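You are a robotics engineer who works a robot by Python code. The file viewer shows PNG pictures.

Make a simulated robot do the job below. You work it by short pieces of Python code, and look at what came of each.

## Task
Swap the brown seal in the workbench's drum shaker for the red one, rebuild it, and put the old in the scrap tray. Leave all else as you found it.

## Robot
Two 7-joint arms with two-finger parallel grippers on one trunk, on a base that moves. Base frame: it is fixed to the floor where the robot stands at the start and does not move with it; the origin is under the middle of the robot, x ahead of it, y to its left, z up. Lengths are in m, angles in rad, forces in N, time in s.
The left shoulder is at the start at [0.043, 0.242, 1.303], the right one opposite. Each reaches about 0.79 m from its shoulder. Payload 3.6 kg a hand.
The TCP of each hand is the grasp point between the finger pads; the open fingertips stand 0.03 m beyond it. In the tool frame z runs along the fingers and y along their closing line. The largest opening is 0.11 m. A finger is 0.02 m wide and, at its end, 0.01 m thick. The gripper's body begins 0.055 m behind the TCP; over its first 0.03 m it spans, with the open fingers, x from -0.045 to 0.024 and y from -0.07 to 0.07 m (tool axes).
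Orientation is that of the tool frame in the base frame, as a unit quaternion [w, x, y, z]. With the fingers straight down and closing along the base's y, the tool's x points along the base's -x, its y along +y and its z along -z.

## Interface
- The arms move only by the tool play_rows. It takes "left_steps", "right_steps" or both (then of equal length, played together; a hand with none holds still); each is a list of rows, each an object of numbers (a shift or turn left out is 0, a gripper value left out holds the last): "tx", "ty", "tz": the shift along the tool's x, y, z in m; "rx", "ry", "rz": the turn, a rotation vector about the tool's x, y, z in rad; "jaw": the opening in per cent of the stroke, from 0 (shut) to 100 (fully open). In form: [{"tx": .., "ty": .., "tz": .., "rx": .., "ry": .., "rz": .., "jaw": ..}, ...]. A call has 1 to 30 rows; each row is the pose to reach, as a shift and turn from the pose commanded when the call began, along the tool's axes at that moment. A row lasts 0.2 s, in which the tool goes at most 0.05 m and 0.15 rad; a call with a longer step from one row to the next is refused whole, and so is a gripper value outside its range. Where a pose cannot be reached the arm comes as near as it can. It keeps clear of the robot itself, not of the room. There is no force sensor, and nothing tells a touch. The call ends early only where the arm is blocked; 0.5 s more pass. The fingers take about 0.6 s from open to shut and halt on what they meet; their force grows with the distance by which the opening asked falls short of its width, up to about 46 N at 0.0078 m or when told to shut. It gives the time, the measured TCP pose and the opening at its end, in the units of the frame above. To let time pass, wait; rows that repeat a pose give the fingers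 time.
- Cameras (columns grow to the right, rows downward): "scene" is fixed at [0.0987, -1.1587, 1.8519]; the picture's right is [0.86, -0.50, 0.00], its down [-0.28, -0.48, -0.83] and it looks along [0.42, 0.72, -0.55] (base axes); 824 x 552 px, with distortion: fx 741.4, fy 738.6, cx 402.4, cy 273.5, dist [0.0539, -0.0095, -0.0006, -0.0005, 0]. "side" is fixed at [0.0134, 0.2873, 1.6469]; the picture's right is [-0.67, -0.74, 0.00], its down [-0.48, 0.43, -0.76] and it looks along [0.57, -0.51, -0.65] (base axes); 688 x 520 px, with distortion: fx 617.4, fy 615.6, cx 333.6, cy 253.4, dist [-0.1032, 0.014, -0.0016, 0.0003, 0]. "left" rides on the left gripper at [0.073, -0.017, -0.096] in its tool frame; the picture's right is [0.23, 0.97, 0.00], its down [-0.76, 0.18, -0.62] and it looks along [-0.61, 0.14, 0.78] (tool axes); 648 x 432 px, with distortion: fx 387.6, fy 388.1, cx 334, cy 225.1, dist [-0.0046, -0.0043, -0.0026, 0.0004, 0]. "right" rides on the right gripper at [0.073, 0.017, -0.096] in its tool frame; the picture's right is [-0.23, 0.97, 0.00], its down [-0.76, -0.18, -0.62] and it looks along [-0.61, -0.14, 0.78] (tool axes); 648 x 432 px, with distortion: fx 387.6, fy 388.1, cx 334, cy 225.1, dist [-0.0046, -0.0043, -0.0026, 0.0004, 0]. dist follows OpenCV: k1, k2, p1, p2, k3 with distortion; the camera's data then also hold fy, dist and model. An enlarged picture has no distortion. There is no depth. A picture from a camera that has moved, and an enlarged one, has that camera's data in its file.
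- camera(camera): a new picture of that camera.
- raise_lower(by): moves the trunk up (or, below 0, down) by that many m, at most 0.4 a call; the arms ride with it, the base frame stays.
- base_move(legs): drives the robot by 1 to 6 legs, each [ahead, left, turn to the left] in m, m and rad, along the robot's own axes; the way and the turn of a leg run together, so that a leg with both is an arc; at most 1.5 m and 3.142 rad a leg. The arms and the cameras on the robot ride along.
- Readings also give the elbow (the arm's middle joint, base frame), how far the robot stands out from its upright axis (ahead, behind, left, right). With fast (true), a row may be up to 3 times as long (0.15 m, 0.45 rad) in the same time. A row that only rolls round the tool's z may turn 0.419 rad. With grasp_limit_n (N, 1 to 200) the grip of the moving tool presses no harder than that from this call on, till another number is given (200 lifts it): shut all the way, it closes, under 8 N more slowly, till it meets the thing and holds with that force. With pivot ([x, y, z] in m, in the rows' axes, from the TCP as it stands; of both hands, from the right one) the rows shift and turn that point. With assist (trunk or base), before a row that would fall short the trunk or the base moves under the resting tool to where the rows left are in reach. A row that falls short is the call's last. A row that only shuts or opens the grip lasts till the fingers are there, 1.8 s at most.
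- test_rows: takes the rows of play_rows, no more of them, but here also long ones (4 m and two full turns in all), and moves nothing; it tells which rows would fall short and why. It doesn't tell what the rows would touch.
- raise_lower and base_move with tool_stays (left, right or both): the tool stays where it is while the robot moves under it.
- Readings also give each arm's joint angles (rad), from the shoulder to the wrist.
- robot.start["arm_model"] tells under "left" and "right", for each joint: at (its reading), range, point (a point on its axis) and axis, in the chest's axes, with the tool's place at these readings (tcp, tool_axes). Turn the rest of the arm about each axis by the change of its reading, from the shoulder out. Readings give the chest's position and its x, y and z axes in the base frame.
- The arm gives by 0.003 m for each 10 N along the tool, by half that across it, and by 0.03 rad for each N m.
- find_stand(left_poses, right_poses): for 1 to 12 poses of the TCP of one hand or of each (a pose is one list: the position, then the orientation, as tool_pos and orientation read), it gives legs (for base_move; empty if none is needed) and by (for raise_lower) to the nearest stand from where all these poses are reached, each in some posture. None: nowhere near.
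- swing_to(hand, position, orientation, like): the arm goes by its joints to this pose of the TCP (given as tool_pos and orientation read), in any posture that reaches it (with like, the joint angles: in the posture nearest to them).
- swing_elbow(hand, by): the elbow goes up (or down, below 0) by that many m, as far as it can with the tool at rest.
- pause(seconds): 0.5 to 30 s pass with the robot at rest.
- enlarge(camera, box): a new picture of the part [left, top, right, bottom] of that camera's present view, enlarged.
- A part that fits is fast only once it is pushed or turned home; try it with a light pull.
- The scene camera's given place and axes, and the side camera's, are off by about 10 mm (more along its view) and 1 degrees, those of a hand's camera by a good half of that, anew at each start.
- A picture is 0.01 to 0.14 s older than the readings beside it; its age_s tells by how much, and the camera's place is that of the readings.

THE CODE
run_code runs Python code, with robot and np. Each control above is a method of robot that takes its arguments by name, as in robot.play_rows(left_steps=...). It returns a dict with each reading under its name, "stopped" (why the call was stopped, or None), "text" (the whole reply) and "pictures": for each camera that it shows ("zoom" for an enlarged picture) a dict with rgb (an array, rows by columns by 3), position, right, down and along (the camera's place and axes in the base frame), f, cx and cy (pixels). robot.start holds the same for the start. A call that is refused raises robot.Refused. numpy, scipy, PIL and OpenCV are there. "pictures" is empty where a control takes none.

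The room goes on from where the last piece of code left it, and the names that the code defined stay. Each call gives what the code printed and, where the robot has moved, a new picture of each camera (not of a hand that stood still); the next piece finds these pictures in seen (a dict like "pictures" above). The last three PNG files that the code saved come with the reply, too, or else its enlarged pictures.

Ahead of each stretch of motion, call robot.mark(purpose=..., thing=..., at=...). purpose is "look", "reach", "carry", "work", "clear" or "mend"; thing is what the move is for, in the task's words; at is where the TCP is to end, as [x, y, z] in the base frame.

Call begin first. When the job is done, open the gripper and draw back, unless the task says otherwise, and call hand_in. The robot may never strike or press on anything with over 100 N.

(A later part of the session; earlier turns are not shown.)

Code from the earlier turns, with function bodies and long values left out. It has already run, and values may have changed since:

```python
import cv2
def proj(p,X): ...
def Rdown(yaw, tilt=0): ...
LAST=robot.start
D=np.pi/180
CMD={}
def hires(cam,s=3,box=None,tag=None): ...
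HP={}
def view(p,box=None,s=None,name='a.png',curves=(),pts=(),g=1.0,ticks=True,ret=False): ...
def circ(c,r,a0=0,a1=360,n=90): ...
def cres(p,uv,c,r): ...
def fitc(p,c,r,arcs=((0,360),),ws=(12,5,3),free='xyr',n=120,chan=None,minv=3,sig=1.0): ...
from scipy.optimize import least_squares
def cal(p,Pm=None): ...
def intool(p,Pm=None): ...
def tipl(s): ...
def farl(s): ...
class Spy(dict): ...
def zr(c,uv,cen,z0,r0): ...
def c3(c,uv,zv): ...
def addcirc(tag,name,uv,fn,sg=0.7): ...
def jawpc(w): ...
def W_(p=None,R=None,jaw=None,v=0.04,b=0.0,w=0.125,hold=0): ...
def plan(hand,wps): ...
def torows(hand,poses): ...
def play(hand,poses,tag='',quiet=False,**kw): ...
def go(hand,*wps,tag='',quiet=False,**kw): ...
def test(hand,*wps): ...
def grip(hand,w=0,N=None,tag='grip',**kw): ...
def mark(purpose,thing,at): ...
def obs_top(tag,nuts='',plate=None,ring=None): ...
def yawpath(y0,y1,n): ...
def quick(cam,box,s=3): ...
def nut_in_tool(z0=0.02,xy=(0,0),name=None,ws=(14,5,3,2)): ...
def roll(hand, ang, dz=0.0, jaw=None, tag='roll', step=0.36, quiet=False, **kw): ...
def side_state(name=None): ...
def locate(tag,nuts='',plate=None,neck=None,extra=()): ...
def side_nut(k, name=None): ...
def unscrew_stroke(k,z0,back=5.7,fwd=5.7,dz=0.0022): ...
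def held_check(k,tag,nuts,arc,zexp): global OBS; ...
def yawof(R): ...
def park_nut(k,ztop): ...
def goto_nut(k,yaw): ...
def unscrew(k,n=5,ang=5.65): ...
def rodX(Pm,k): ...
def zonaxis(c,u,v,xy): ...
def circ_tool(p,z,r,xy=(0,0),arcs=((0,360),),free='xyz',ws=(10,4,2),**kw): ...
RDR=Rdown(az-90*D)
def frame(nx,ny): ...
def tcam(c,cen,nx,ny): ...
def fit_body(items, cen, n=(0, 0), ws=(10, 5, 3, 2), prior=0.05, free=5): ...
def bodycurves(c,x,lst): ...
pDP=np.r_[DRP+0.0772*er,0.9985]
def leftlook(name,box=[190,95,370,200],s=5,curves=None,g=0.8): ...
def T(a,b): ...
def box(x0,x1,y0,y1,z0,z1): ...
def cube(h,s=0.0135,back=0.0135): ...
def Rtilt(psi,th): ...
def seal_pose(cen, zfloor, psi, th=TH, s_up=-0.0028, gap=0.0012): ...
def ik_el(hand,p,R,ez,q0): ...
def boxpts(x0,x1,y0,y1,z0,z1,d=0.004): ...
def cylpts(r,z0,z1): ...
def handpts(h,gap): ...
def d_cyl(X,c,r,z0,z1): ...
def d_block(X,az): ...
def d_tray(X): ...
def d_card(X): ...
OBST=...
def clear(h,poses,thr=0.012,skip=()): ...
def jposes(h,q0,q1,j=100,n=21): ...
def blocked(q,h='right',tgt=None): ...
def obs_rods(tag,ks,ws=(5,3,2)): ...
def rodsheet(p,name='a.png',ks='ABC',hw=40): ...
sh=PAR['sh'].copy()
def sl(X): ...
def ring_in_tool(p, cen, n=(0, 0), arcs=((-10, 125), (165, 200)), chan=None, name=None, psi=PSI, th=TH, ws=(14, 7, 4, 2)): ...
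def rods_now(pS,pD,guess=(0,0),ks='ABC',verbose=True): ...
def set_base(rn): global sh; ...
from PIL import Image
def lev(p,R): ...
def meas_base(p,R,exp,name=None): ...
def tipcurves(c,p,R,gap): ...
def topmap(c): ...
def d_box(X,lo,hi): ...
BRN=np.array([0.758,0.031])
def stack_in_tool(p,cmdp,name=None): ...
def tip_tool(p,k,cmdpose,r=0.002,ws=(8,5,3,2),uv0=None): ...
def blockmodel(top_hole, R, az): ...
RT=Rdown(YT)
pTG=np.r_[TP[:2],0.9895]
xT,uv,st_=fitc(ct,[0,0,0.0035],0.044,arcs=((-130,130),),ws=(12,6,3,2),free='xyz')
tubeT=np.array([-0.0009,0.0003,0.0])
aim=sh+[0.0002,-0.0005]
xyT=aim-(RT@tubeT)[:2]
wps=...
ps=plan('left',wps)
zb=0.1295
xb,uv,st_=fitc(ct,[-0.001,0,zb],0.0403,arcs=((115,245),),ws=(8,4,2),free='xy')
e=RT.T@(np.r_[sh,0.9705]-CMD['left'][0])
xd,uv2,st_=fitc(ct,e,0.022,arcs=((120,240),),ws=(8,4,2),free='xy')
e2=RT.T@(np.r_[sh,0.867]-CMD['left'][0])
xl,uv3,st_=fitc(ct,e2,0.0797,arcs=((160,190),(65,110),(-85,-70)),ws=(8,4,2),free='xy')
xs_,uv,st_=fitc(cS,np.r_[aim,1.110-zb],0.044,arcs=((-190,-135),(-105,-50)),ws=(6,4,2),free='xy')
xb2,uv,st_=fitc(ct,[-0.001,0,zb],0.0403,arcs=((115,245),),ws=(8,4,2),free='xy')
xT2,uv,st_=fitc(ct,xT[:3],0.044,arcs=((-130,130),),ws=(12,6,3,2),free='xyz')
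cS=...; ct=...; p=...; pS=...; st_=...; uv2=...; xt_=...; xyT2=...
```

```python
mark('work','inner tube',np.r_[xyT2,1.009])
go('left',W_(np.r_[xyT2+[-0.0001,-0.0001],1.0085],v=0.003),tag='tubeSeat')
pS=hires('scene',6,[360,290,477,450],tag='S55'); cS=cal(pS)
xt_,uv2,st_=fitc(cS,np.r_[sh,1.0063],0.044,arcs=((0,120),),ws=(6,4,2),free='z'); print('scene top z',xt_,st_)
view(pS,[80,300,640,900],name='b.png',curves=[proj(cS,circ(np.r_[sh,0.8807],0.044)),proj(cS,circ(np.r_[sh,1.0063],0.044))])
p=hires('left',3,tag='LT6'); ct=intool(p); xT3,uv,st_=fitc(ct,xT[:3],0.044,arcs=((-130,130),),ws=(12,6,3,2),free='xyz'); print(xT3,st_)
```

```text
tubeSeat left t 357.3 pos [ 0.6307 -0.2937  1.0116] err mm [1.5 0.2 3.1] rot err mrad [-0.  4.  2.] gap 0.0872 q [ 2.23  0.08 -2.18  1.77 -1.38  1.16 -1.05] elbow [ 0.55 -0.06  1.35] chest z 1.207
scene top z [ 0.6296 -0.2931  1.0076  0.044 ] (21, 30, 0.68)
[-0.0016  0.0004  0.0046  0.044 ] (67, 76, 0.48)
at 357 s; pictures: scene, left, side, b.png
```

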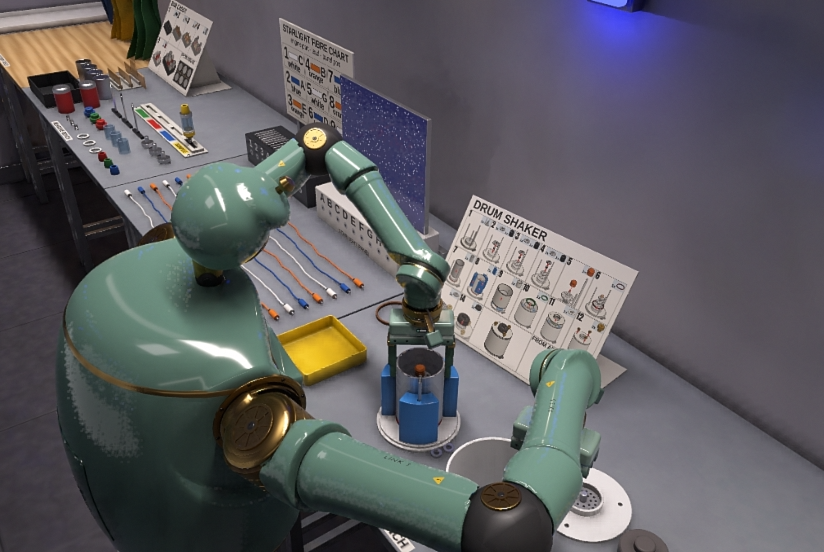

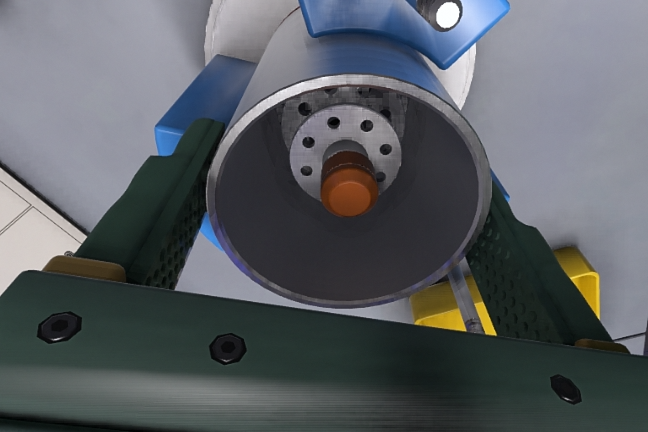

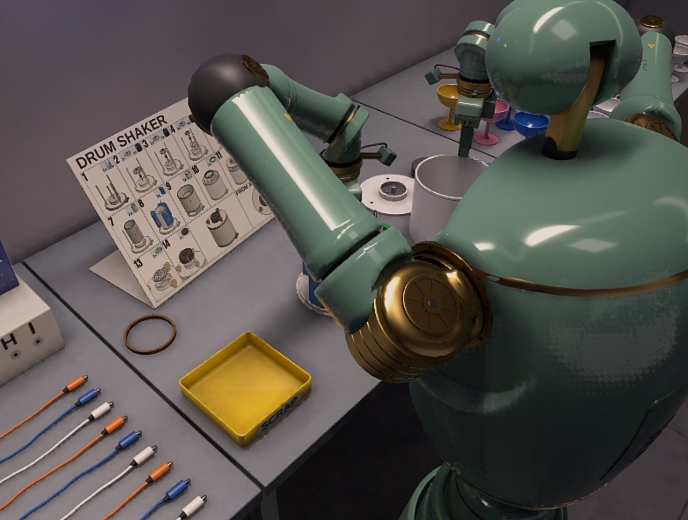

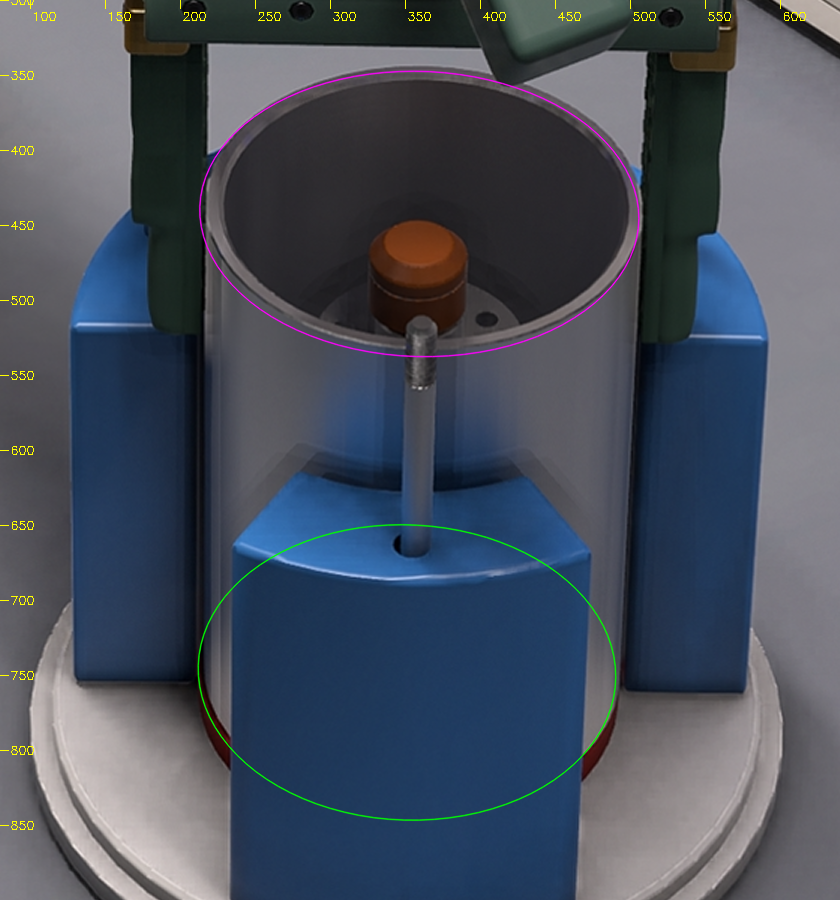

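```python
OBST['tube']=lambda X:d_cyl(X,sh,0.044,0.88,1.007)
RBR=Rdown(6*D); pLW3=np.r_[BRN+[-0.003,0],0.945]
mark('clear','inner tube',pLW3)
grip('left',0.100)
wps=[W_(np.r_[xyT2,1.09],v=0.025,b=0.015),W_(np.r_[BRN+[-0.03,-0.05],1.06],RBR,jawpc(0.104),v=0.04,b=0.06),W_(pLW3,v=0.035)]
ps=plan('left',wps); clear('left',ps,0.02); test('left',*wps)
go('left',*wps,tag='leftWait')
pS=hires('scene',6,[340,330,477,465],tag='S56'); pD=hires('side',6,[275,140,389,325],tag='D56'); rn=rods_now(pS,pD)
print([(t,round(h['state']['t'])) for t,h in HP.items() if h['cam'] in('scene','side') and 't' in h.get('state',{})])
view(pS,name='a.png'); view(pD,name='b.png')
```

```text
grip left t 357.9 pos [ 0.6309 -0.2937  1.0078] err mm [ 1.7  0.2 -0.7] rot err mrad [-0.  4.  2.] gap 0.1005 q [ 2.23  0.08 -2.18  1.78 -1.38  1.15 -1.05] elbow [ 0.56 -0.05  1.35] chest z 1.2068
{('tip', 'tube'): (np.float64(5.9), 0), ('tip', 'rodA'): (np.float64(18.8), 1), ('tip', 'rodB'): (np.float64(18.8), 1), ('tip', 'blockB'): (np.float64(17.3), 0), ('tip', 'blockA'): (np.float64(17.3), 0), ('finger', 'tube'): (np.float64(9.4), 0), ('finger', 'rodA'): (np.float64(16.8), 0), ('finger', 'rodB'): (np.float64(16.8), 0)}
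every row is in reach
leftWait left t 361.5 pos [0.7562 0.0299 0.9455] err mm [ 1.2 -1.1  0.5] rot err mrad [-2.  2. -1.] gap 0.1043 q [ 1.97  0.77 -2.23  1.44 -1.67  1.35 -2.88] elbow [0.51 0.14 1.25] chest z 1.2041
A [array([ 0.1, -0. ]), array([ 0., -0.])]
B [array([ 0. , -0.1]), array([-0.2,  0.1])]
C [array([0.1, 0.2]), array([ 0. , -0.1])]
Traceback (most recent call last):
  File "code125", line 9, in <module>
    print([(t,round(h['state']['t'])) for t,h in HP.items() if h['cam'] in('scene','side') and 't' in h.get('state',{})])
                                                                                               ^^^^^^^^^^^^^^^^^^^^^^^^
TypeError: argument of type 'NoneType' is not iterable
at 362 s; pictures: scene, left, side, 1674_zoom.png, 1675_zoom.png, 1676_zoom.png
```

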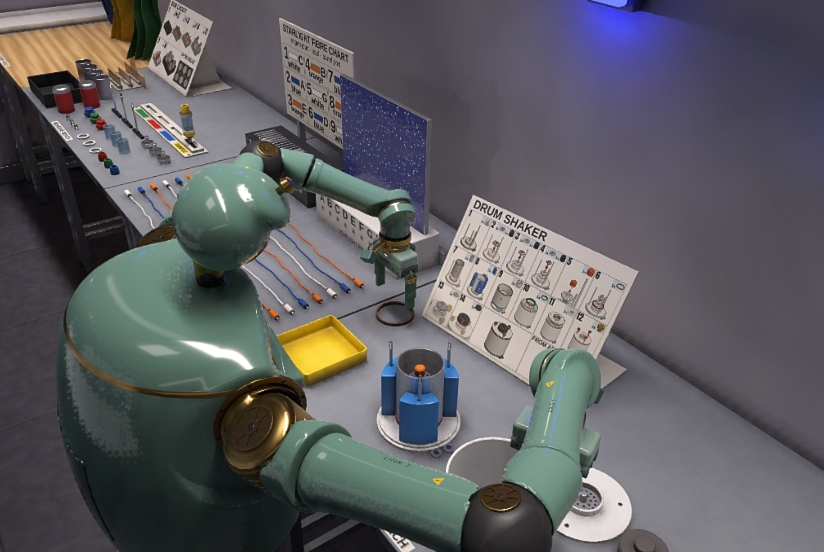

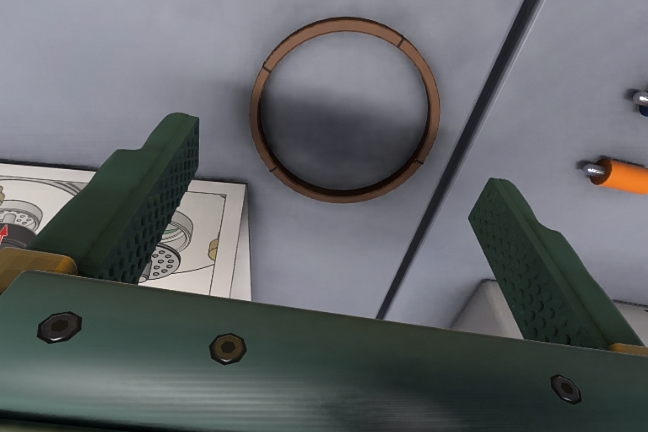

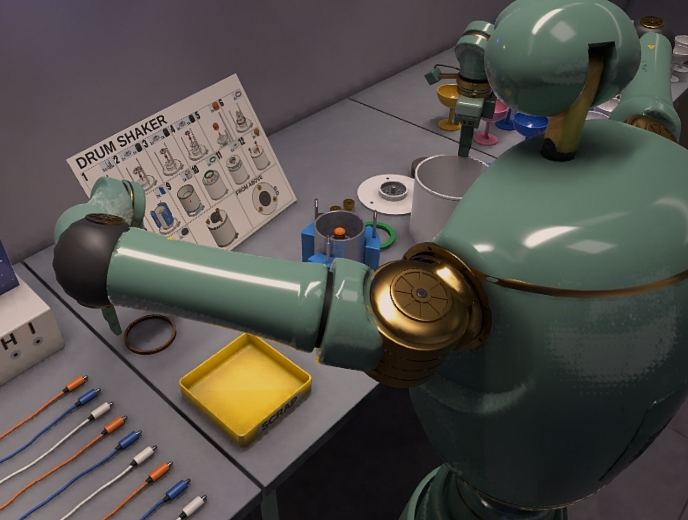

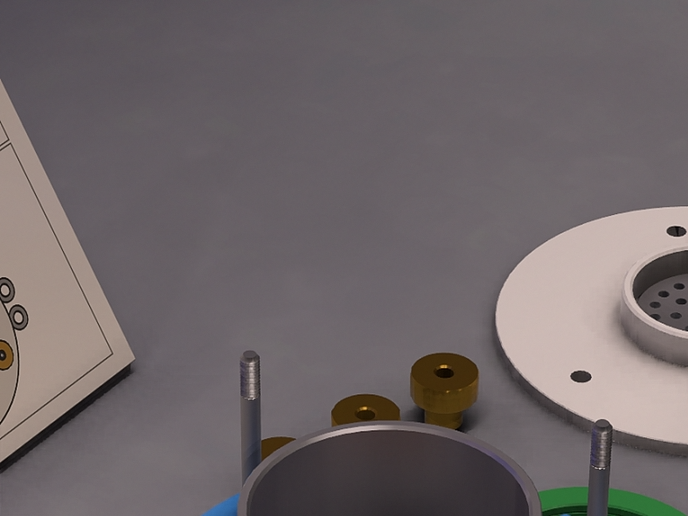

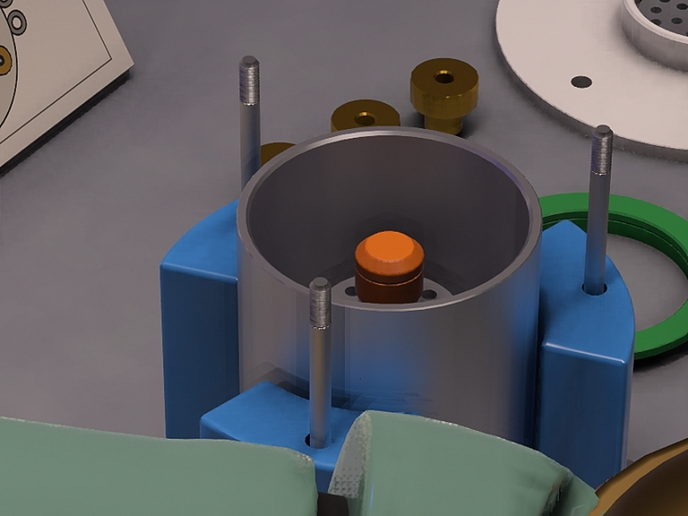

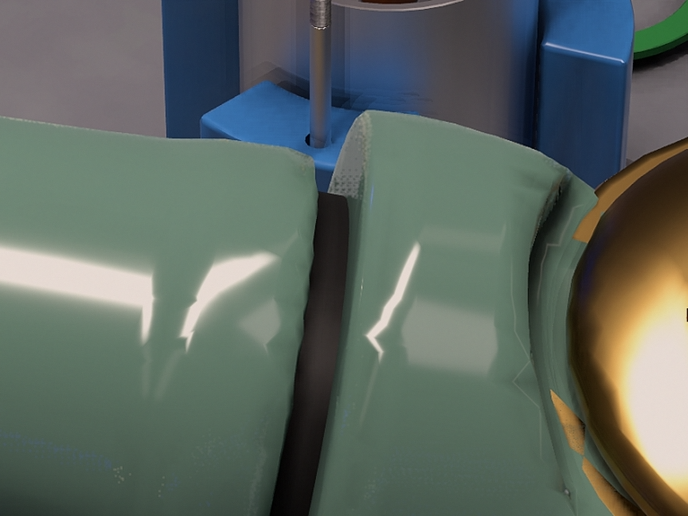

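```python
L=[(t,round(h['state']['t']),h['rgb'].shape[:2]) for t,h in HP.items() if h['cam'] in('scene','side') and h.get('state')]
print(L)
def tubetop(pS,pD,c0):
    its=[(cal(p),0,0.044,arcs) for p,arcs in((pS,((-20,140),)),(pD,((-130,30),))) if p is not None]
    x,E,st_=fit_body(its,np.r_[c0,1.0066],ws=(6,4,2),prior=0.001); return x,st_
print(tubetop(pS,pD,sh))
def sheet(tags,name,X=None,half=0.10,sz=300,nc=4):
    ims=[]
    for t in tags:
        p=HP[t]; c=cal(p); uv=proj(c,X)[0]; r=half*c['f']/np.linalg.norm(X-c['position'])
        im=view(p,[uv[0]-r,uv[1]-r,uv[0]+r,uv[1]+r],ticks=False,ret=True); im=cv2.resize(im,(sz,sz),interpolation=cv2.INTER_AREA); cv2.putText(im,t,(5,18),0,0.6,(255,255,0),2); ims.append(im)
    while len(ims)%nc: ims.append(np.zeros_like(ims[0]))
    Image.fromarray(np.vstack([np.hstack(ims[i:i+nc]) for i in range(0,len(ims),nc)])).save(name)
sheet([l[0] for l in L if l[1]<270][-24:],'a.png',np.r_[sh,0.98],sz=200,nc=6)
```

```text
[('D2', 14, (516, 684)), ('Dc', 14, (780, 765)), ('D4', 22, (516, 684)), ('D5', 200, (516, 684)), ('S5', 200, (552, 822)), ('D6', 226, (875, 800)), ('S6', 226, (810, 822)), ('D7', 240, (870, 684)), ('D8', 247, (870, 684)), ('D9', 248, (870, 684)), ('D10', 252, (1110, 684)), ('S7', 256, (810, 822)), ('D11', 256, (1110, 684)), ('S8', 267, (810, 822)), ('S9', 268, (810, 822)), ('D12', 268, (1110, 684)), ('D13', 279, (560, 900)), ('S10', 279, (640, 880)), ('S40', 287, (810, 822)), ('D40', 287, (1110, 684)), ('S41', 287, (660, 660)), ('D41', 287, (630, 600)), ('S42', 290, (660, 720)), ('S43', 291, (660, 720)), ('S44', 294, (660, 720)), ('S45', 294, (1104, 1648)), ('D45', 294, (1040, 1376)), ('S46', 307, (810, 822)), ('D46', 307, (1110, 684)), ('S47', 314, (660, 720)), ('S48', 317, (810, 822)), ('D48', 317, (1110, 684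)), ('D49', 320, (840, 684)), ('S49', 320, (720, 720)), ('D50', 322, (840, 684)), ('S50', 325, (630, 642)), ('D51', 335, (900, 684)), ('S52', 344, (810, 822)), ('D52', 344, (1110, 684)), ('D53', 344, (630, 600)), ('S53', 353, (900, 702)), ('S54', 356, (960, 702)), ('S55', 357, (960, 702)), ('S56', 362, (810, 822)), ('D56', 362, (1110, 684))]
(array([ 0.6304, -0.2937,  1.0075, -0.0001, -0.    ]), (101, 104, 0.26))
at 362 s; pictures: a.png
```

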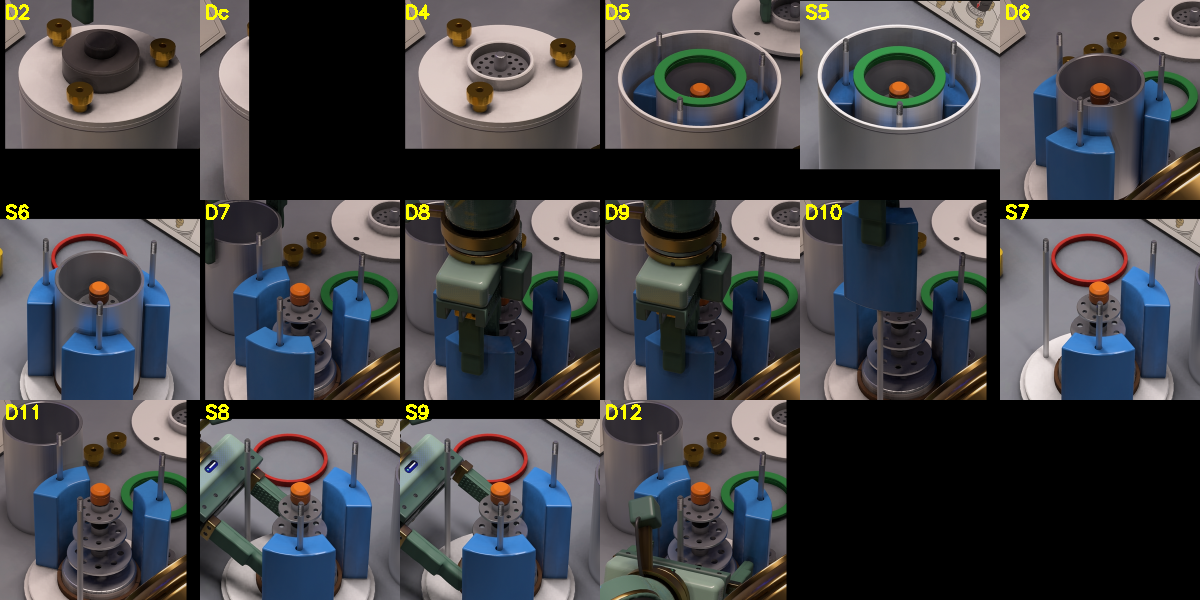

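```python
print('before',tubetop(HP['S6'],HP['D6'],np.array([0.6287,-0.2919])))
print('now   ',tubetop(pS,pD,sh))
a=view(HP['S6'],[180,30,760,760],s=1.2,ret=True); b=view(pS,[180,30,760,760],s=1.2,ret=True); Image.fromarray(np.hstack([a,b])).save('a.png')
p=hires('right',3,tag='RD1'); ct=intool(p); e=RDR.T@(np.array([0.60,-0.575,1.0045])-CMD['right'][0])
x,E,st_=fit_body([(ct,0,0.0797,((130,250),)),(ct,0,0.0756,((30,100),(130,250)))],e,ws=(16,8,4,2),prior=0.002); print(x,st_,e)
view(p,name='b.png',curves=bodycurves(ct,x,[(0,0.0797),(0,0.0756)]),pts=E)
print([(t,round(h['state']['t']),np.round(h['cmd']['right'][0],3)) for t,h in HP.items() if h['cam']=='right' and h.get('state') and 150<h['state']['t']<245])
```

```text
before (array([ 0.6287, -0.292 ,  1.0075, -0.0001,  0.0001]), (94, 99, 0.28))
now    (array([ 0.6304, -0.2937,  1.0075, -0.0001, -0.    ]), (101, 104, 0.26))
[ 0.0024 -0.0756  0.0374 -0.0073 -0.0071] (41, 50, 0.5) [ 0.     -0.0772  0.04  ]
[('R12', 193, array([ 0.629, -0.292,  1.05 ])), ('R13', 194, array([ 0.629, -0.292,  1.05 ])), ('R14', 202, array([ 0.775, -0.592,  0.899])), ('R15', 205, array([ 0.629, -0.292,  1.035])), ('R16', 207, array([ 0.629, -0.292,  1.035])), ('R17', 208, array([ 0.629, -0.292,  1.049])), ('R18', 212, array([ 0.695, -0.45 ,  0.892])), ('R19', 218, array([ 0.667, -0.359,  1.004])), ('R20', 226, array([ 0.638, -0.642,  0.998])), ('R21', 226, array([ 0.638, -0.642,  0.998])), ('R22', 233, array([ 0.629, -0.292,  1.01 ])), ('R23', 233, array([ 0.629, -0.292,  1.01 ])), ('R24', 240, array([ 0.768, -0.333,  0.99 ])), ('R25', 241, array([ 0.768, -0.333,  0.99 ]))]
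at 362 s; pictures: a.png, b.png
```

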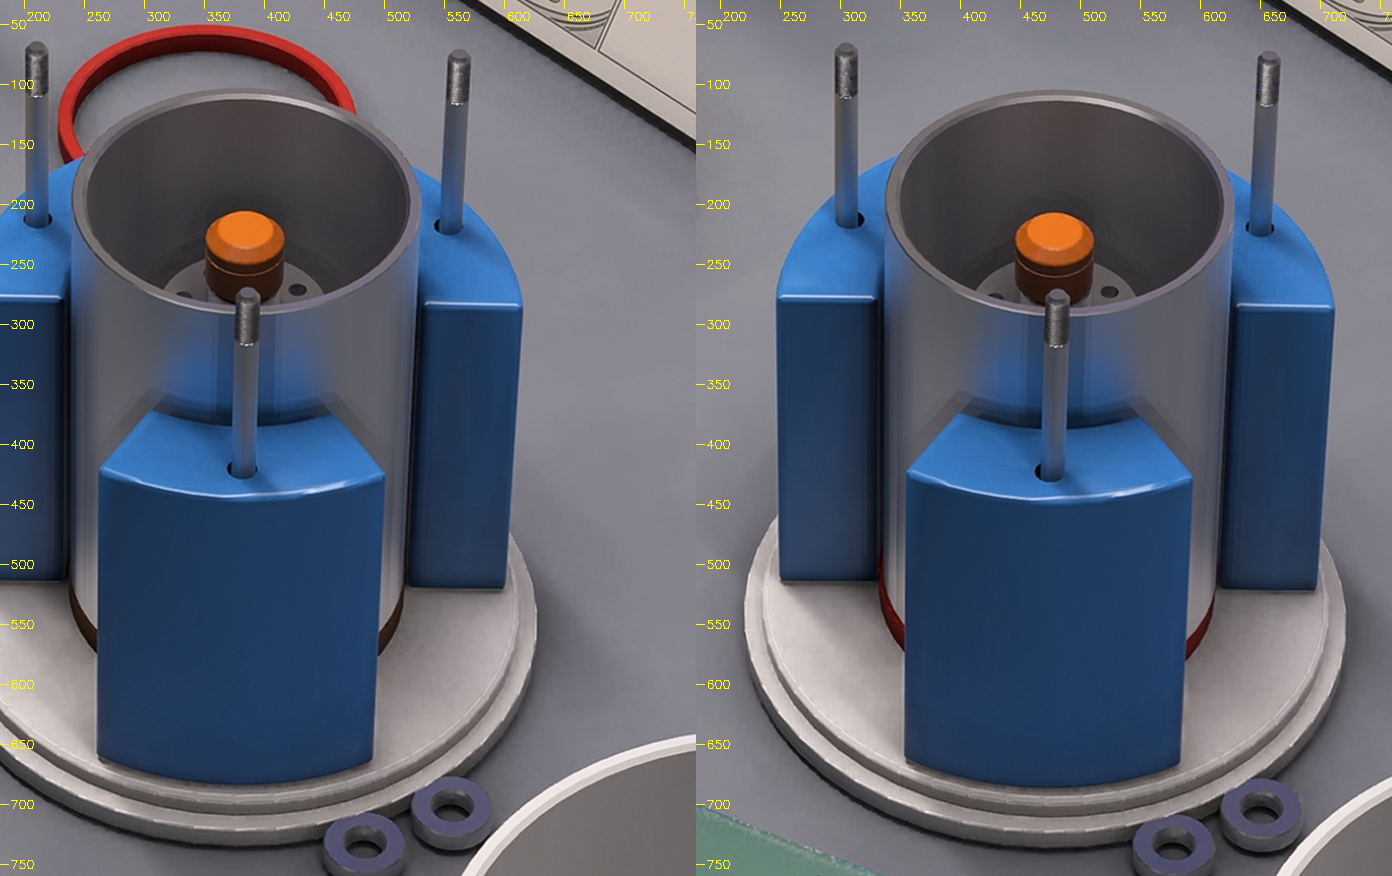

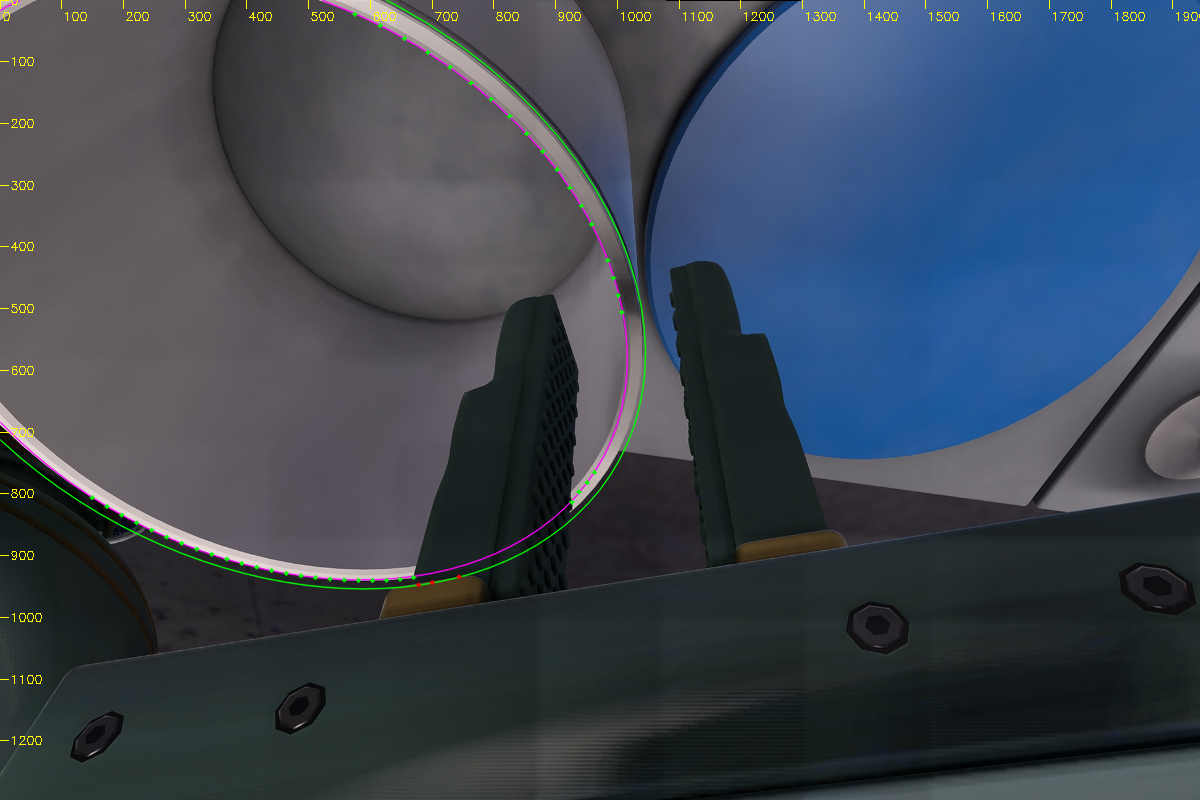

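```python
def drum_in_tool(p,e,name=None,bottom=True,n=(0,0),prior=0.01):
    ct=intool(p)
    its=[(ct,0,0.0790,((140,205),)),(ct,0,0.0761,((15,60),(140,205)))]
    if bottom: its.append((ct,0.1445,0.0756,((115,235),)))
    x,E,st_=fit_body(its,e,n,ws=(10,6,3,2),prior=prior)
    if name: view(p,[0,0,1300,1050],name=name,curves=bodycurves(ct,x,[(0,0.0790),(0,0.0761),(0.1445,0.0756)]),pts=E)
    return x,st_
print(drum_in_tool(p,e,'a.png'))
print(drum_in_tool(HP['R20'],np.array([0,-0.0772,-0.006]),'b.png'))
print(drum_in_tool(HP['R19'],np.array([0,-0.0772,-0.007]),'c.png',bottom=False))
```

```text
(array([ 0.0045, -0.0728,  0.0348,  0.0004, -0.0087]), (45, 50, 0.35))
(array([-0.0008, -0.0777, -0.0056, -0.0058, -0.0016]), (43, 44, 0.28))
(array([-0.001 , -0.0763, -0.006 , -0.003 , -0.001 ]), (18, 18, 0.27))
at 362 s; pictures: a.png, b.png, c.png
```

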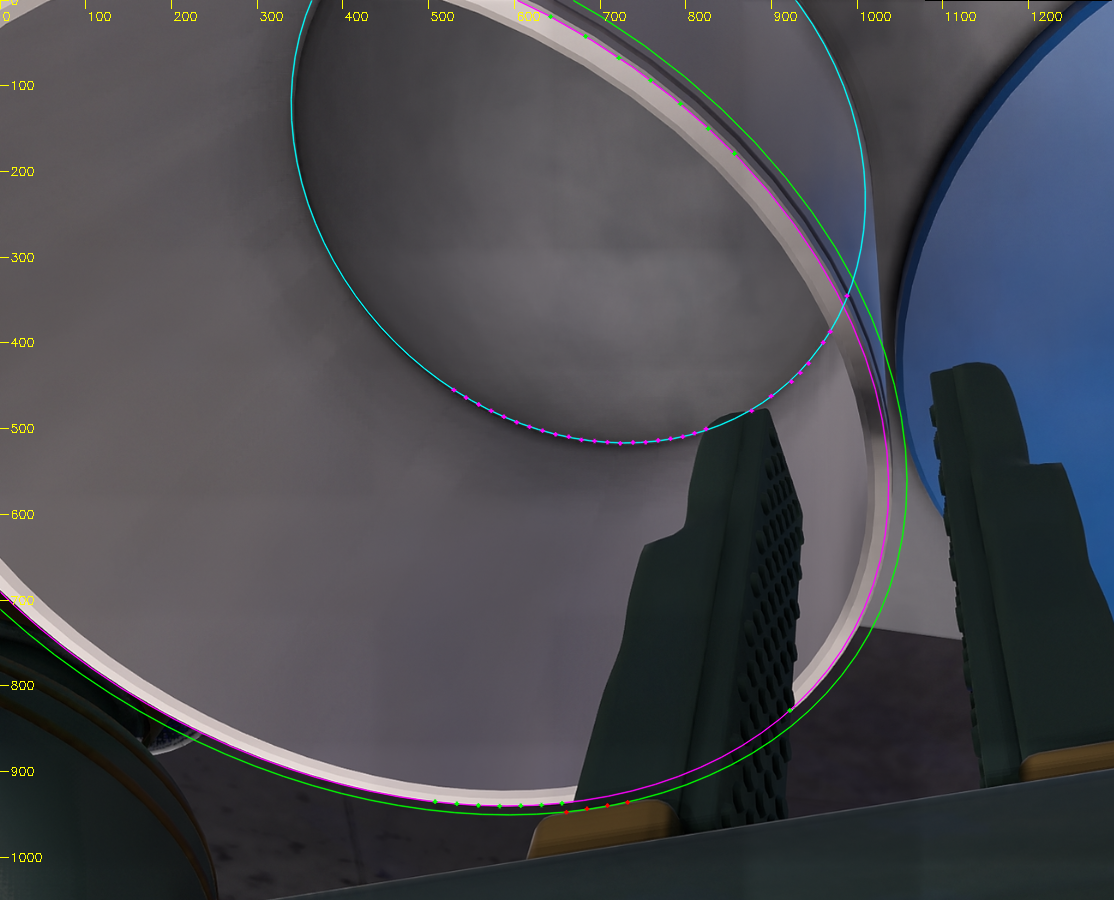

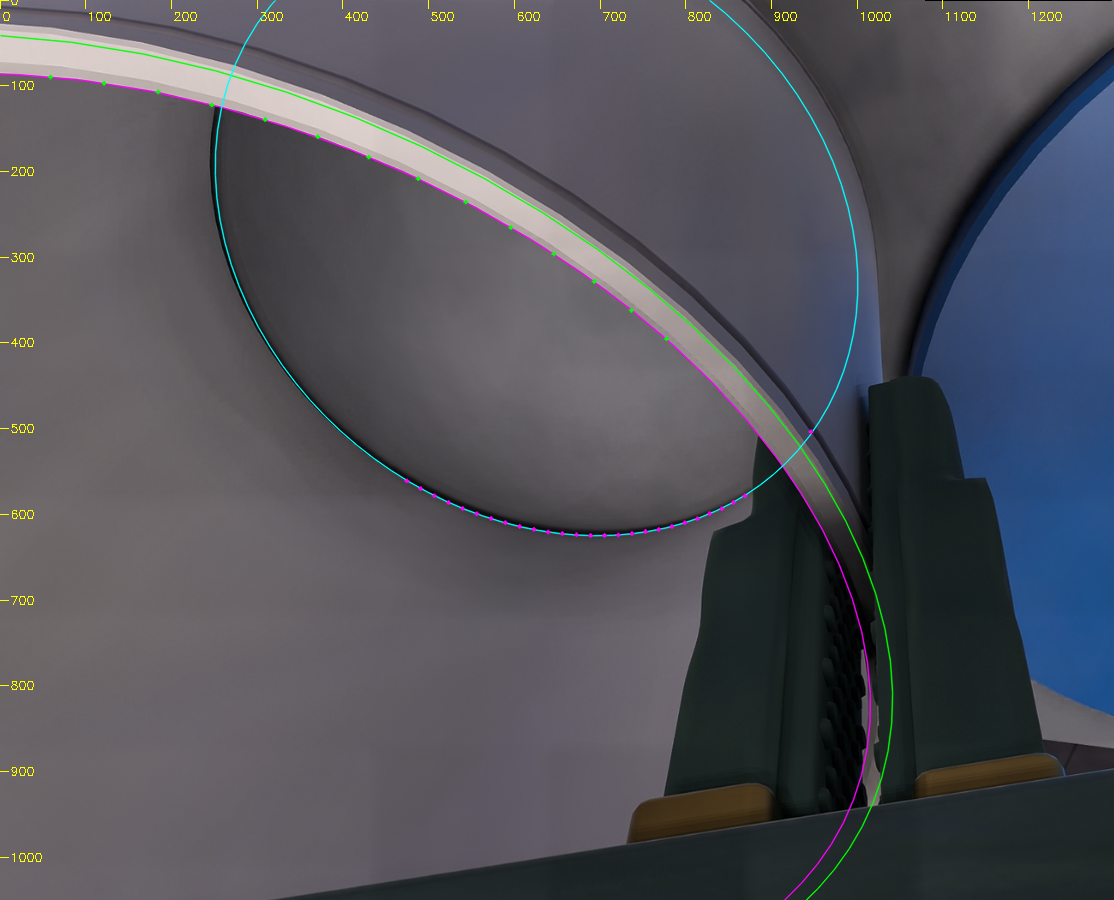

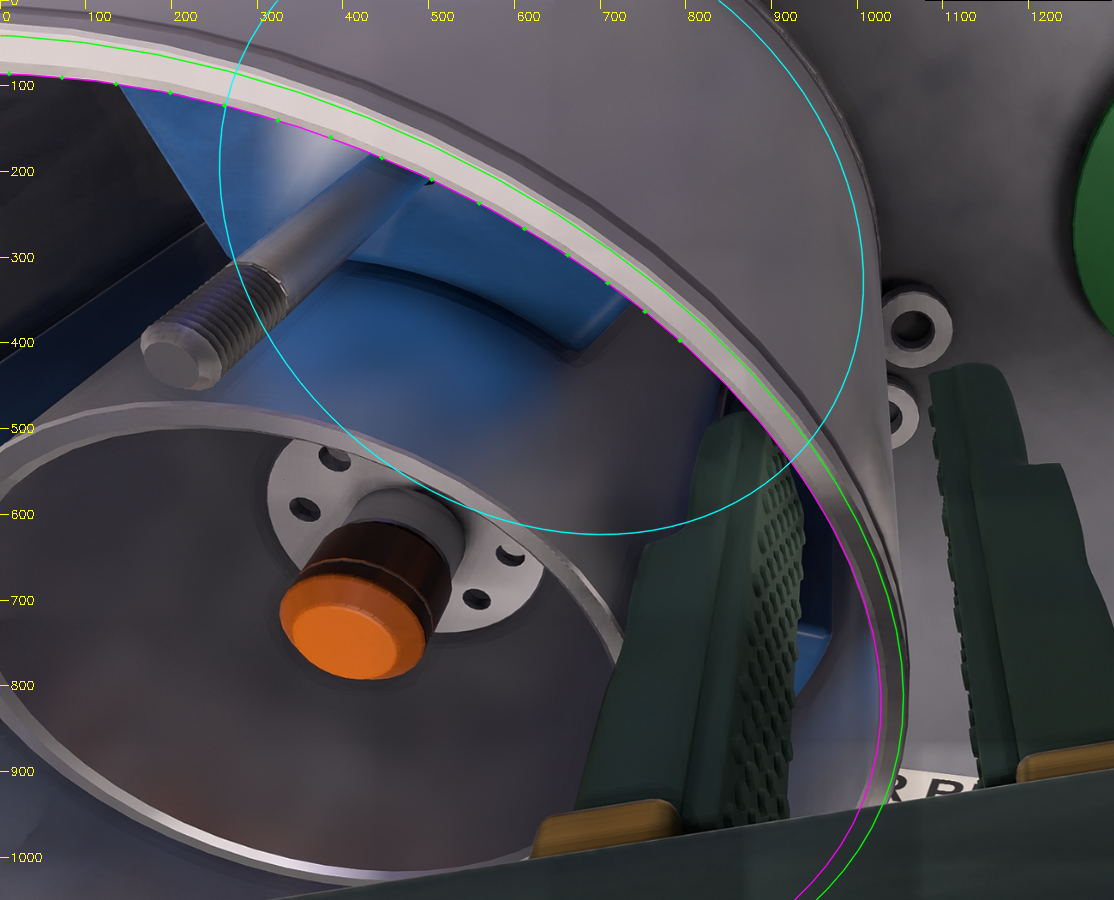

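```python
mark('reach','drum',pDP)
go('right',W_(pDP,v=0.014),tag='atDrum')
p=hires('right',3,tag='RD2'); e0=np.array([0,-0.0772,-0.006])
x_now,_=drum_in_tool(p,e0,'a.png'); print(x_now,_); print(drum_in_tool(HP['R21'],e0))
if np.abs(x_now[:2]-[-0.0008,-0.0777]).max()<0.0025:
    grip('right',0,N=200)
    p=hires('right',3,tag='RD3'); print(drum_in_tool(p,e0,'b.png'))
```

```text
atDrum right t 362.9 pos [ 0.6387 -0.6423  1.0009] err mm [ 0.7 -0.1  2.4] rot err mrad [-7.  2. -1.] gap 0.0221 q [ 2.15  1.16 -2.15  2.   -1.96  1.61 -0.22] elbow [ 0.42 -0.82  1.25] chest z 1.2041
[ 0.0058 -0.0701 -0.0093 -0.0037 -0.0246] (27, 34, 0.58)
(array([ 0.0002, -0.0734, -0.0078,  0.0076, -0.0138]), (27, 33, 0.61))
at 363 s; pictures: scene, right, side, a.png
```

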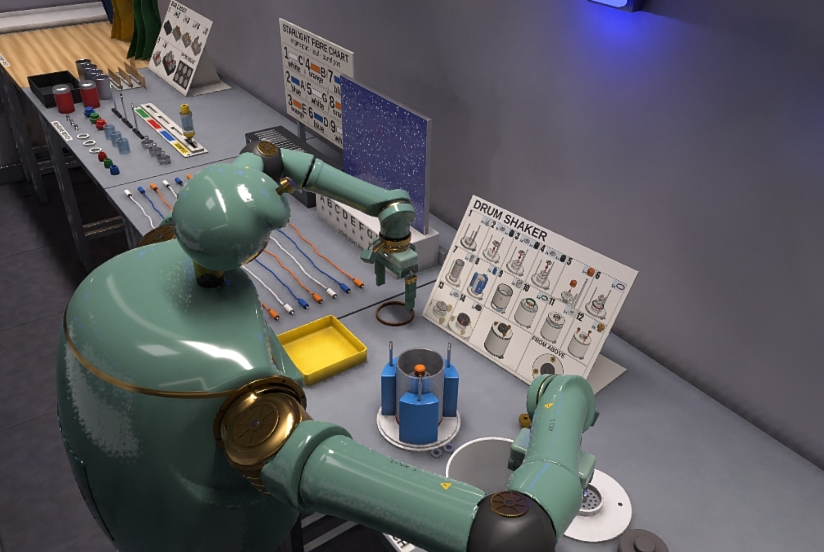

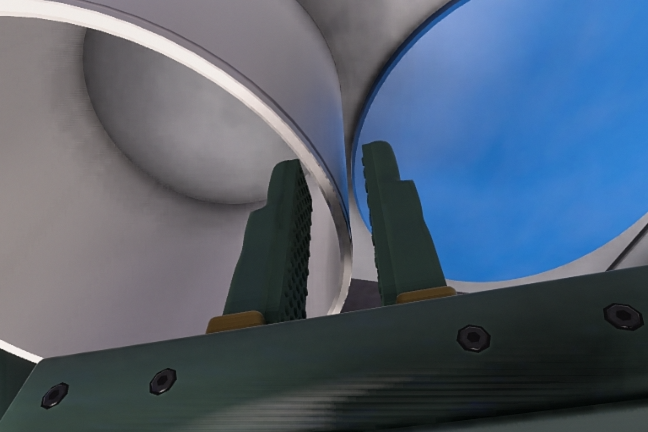

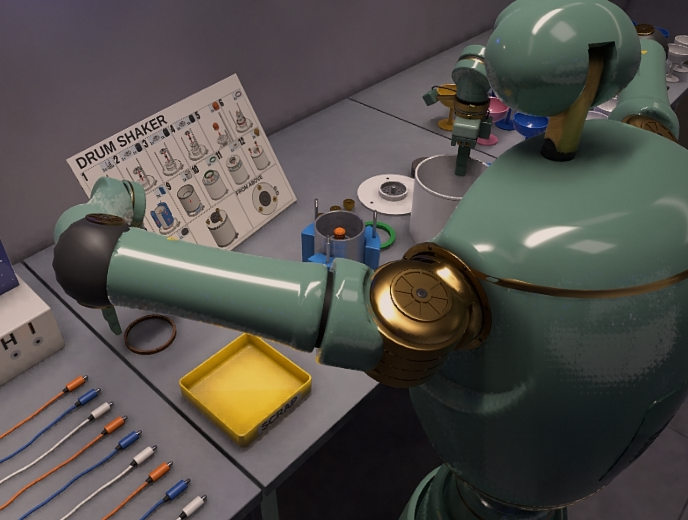

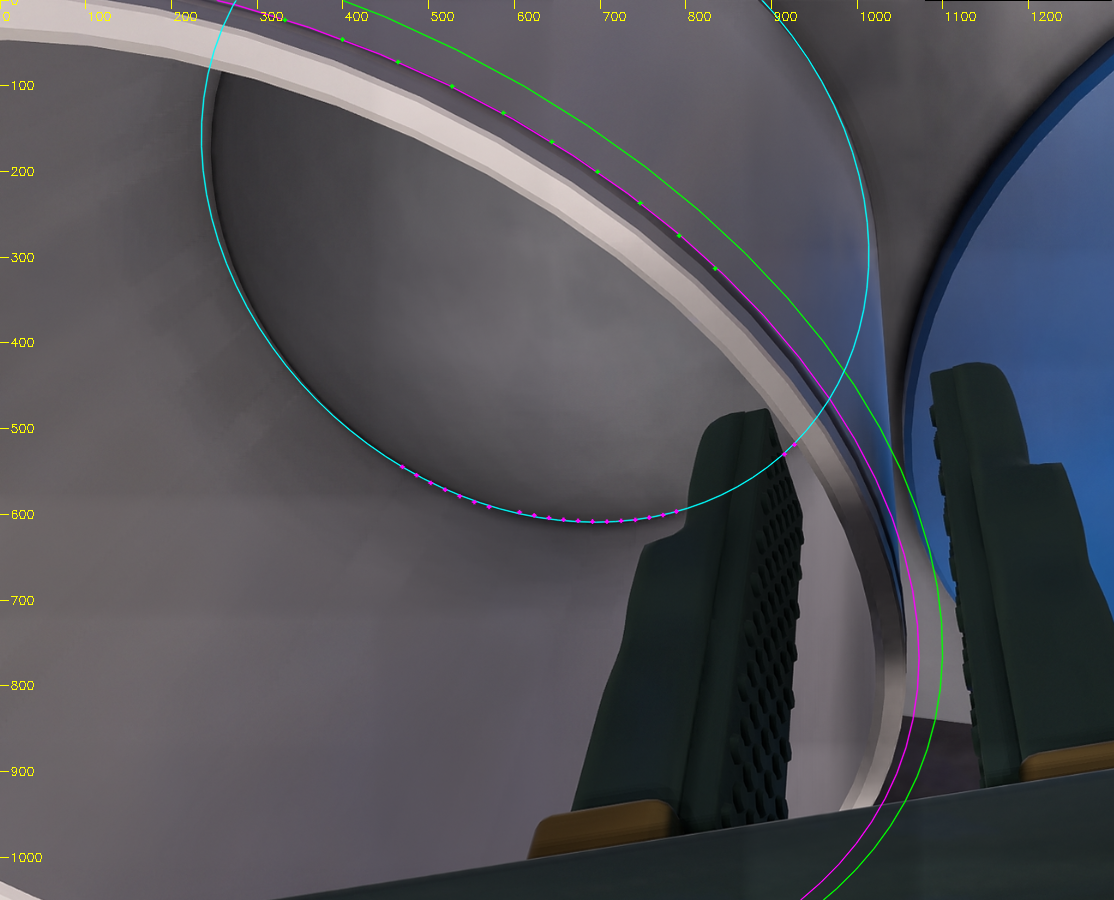

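```python
def drum_in_tool(p,e,name=None,n=(0,0),prior=0.01,ws=(8,5,3,2)):
    ct=intool(p)
    its=[(ct,0,0.0761,((0,55),(75,100))),(ct,0.1445,0.0756,((145,290),))]
    x,E,st_=fit_body(its,e,n,ws=ws,prior=prior)
    if name: view(p,[0,0,1300,1050],name=name,curves=bodycurves(ct,x,[(0,0.0790),(0,0.0761),(0.1445,0.0756)]),pts=E)
    return x,st_
ct=intool(p)
s=least_squares(lambda v:cres(ct,np.array([[0,45],[400,126],[700,281],[1019,750],[1005,900]],float),v,0.0761),[0,-0.077,-0.005],x_scale=1e-3); print(s.x,s.fun)
print(drum_in_tool(p,s.x,'a.png'))
print(drum_in_tool(HP['R20'],np.array([-0.0008,-0.0777,-0.0056])))
```

```text
[ 0.001  -0.0763 -0.0023] [ 0.2076 -1.8084  2.721  -2.6724  1.7316]
(array([ 0.0011, -0.0765, -0.003 , -0.    , -0.01  ]), (56, 59, 0.46))
(array([-0.0003, -0.0764, -0.0081,  0.0001, -0.0027]), (61, 64, 0.31))
at 363 s; pictures: a.png
```

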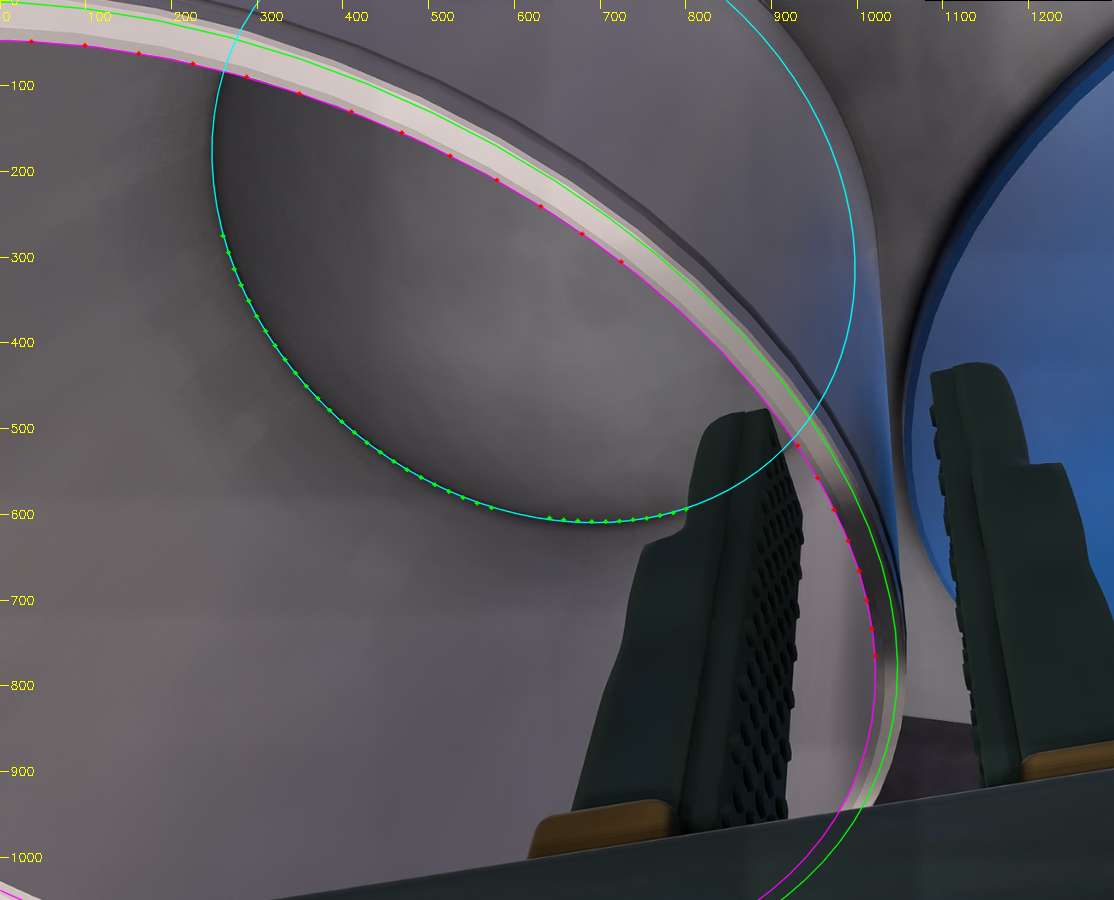

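```python
grip('right',0,N=200)
p=hires('right',3,tag='RD3'); xD,st_=drum_in_tool(p,np.array([0.0011,-0.0772,-0.003]),'a.png'); print(xD,st_)
xyD=sh-(RDR@[0.0008,-0.0772,0])[:2]
mark('carry','drum',np.r_[xyD,1.006])
wps=[W_(pDP+[0,0,0.03],v=0.015,b=0.01),W_(pDP+[0.002,0.015,0.205],v=0.035,b=0.04),W_(np.r_[xyD,1.200],v=0.035,b=0.006),W_(np.r_[xyD,1.186],v=0.01)]
ps=plan('right',wps)
for i,(P,R,j) in enumerate(ps):
    rp=circ(P+R@[0,-0.0772,0.1415],0.0797,n=90); d=min((f(rp).min(),n) for n,f in OBST.items() if n not in('drum','bench'))
    if d[0]<0.03: print(i,round(d[0]*1e3,1),d[1],end='; ')
test('right',*wps)
go('right',*wps,tag='drumOver')
p=hires('right',3,tag='RD4'); xD2,st_=drum_in_tool(p,xD[:3],'b.png'); print(xD2,st_)
```

```text
grip right t 363.5 pos [ 0.6382 -0.6429  1.    ] err mm [ 0.2 -0.7  1.5] rot err mrad [-5.  3. -3.] gap 0.0045 q [ 2.15  1.16 -2.15  1.99 -1.96  1.61 -0.22] elbow [ 0.42 -0.82  1.25] chest z 1.204
[ 0.0008 -0.0766 -0.005   0.0006 -0.0073] (55, 63, 0.52)
13 29.0 rodB; 15 24.0 rodB; 16 20.3 rodB; every row is in reach
drumOver right t 367.4 pos [ 0.6665 -0.3598  1.1882] err mm [-0.4  0.9  2.2] rot err mrad [-6.  0.  1.] gap 0.0045 q [ 2.28  0.33 -1.78  1.58 -1.65  1.92  0.05] elbow [ 0.53 -0.62  1.36] chest z 1.2037
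[ 0.0002 -0.0765 -0.0052 -0.0023 -0.0022] (62, 63, 0.21)
at 367 s; pictures: scene, right, side, a.png, b.png
```

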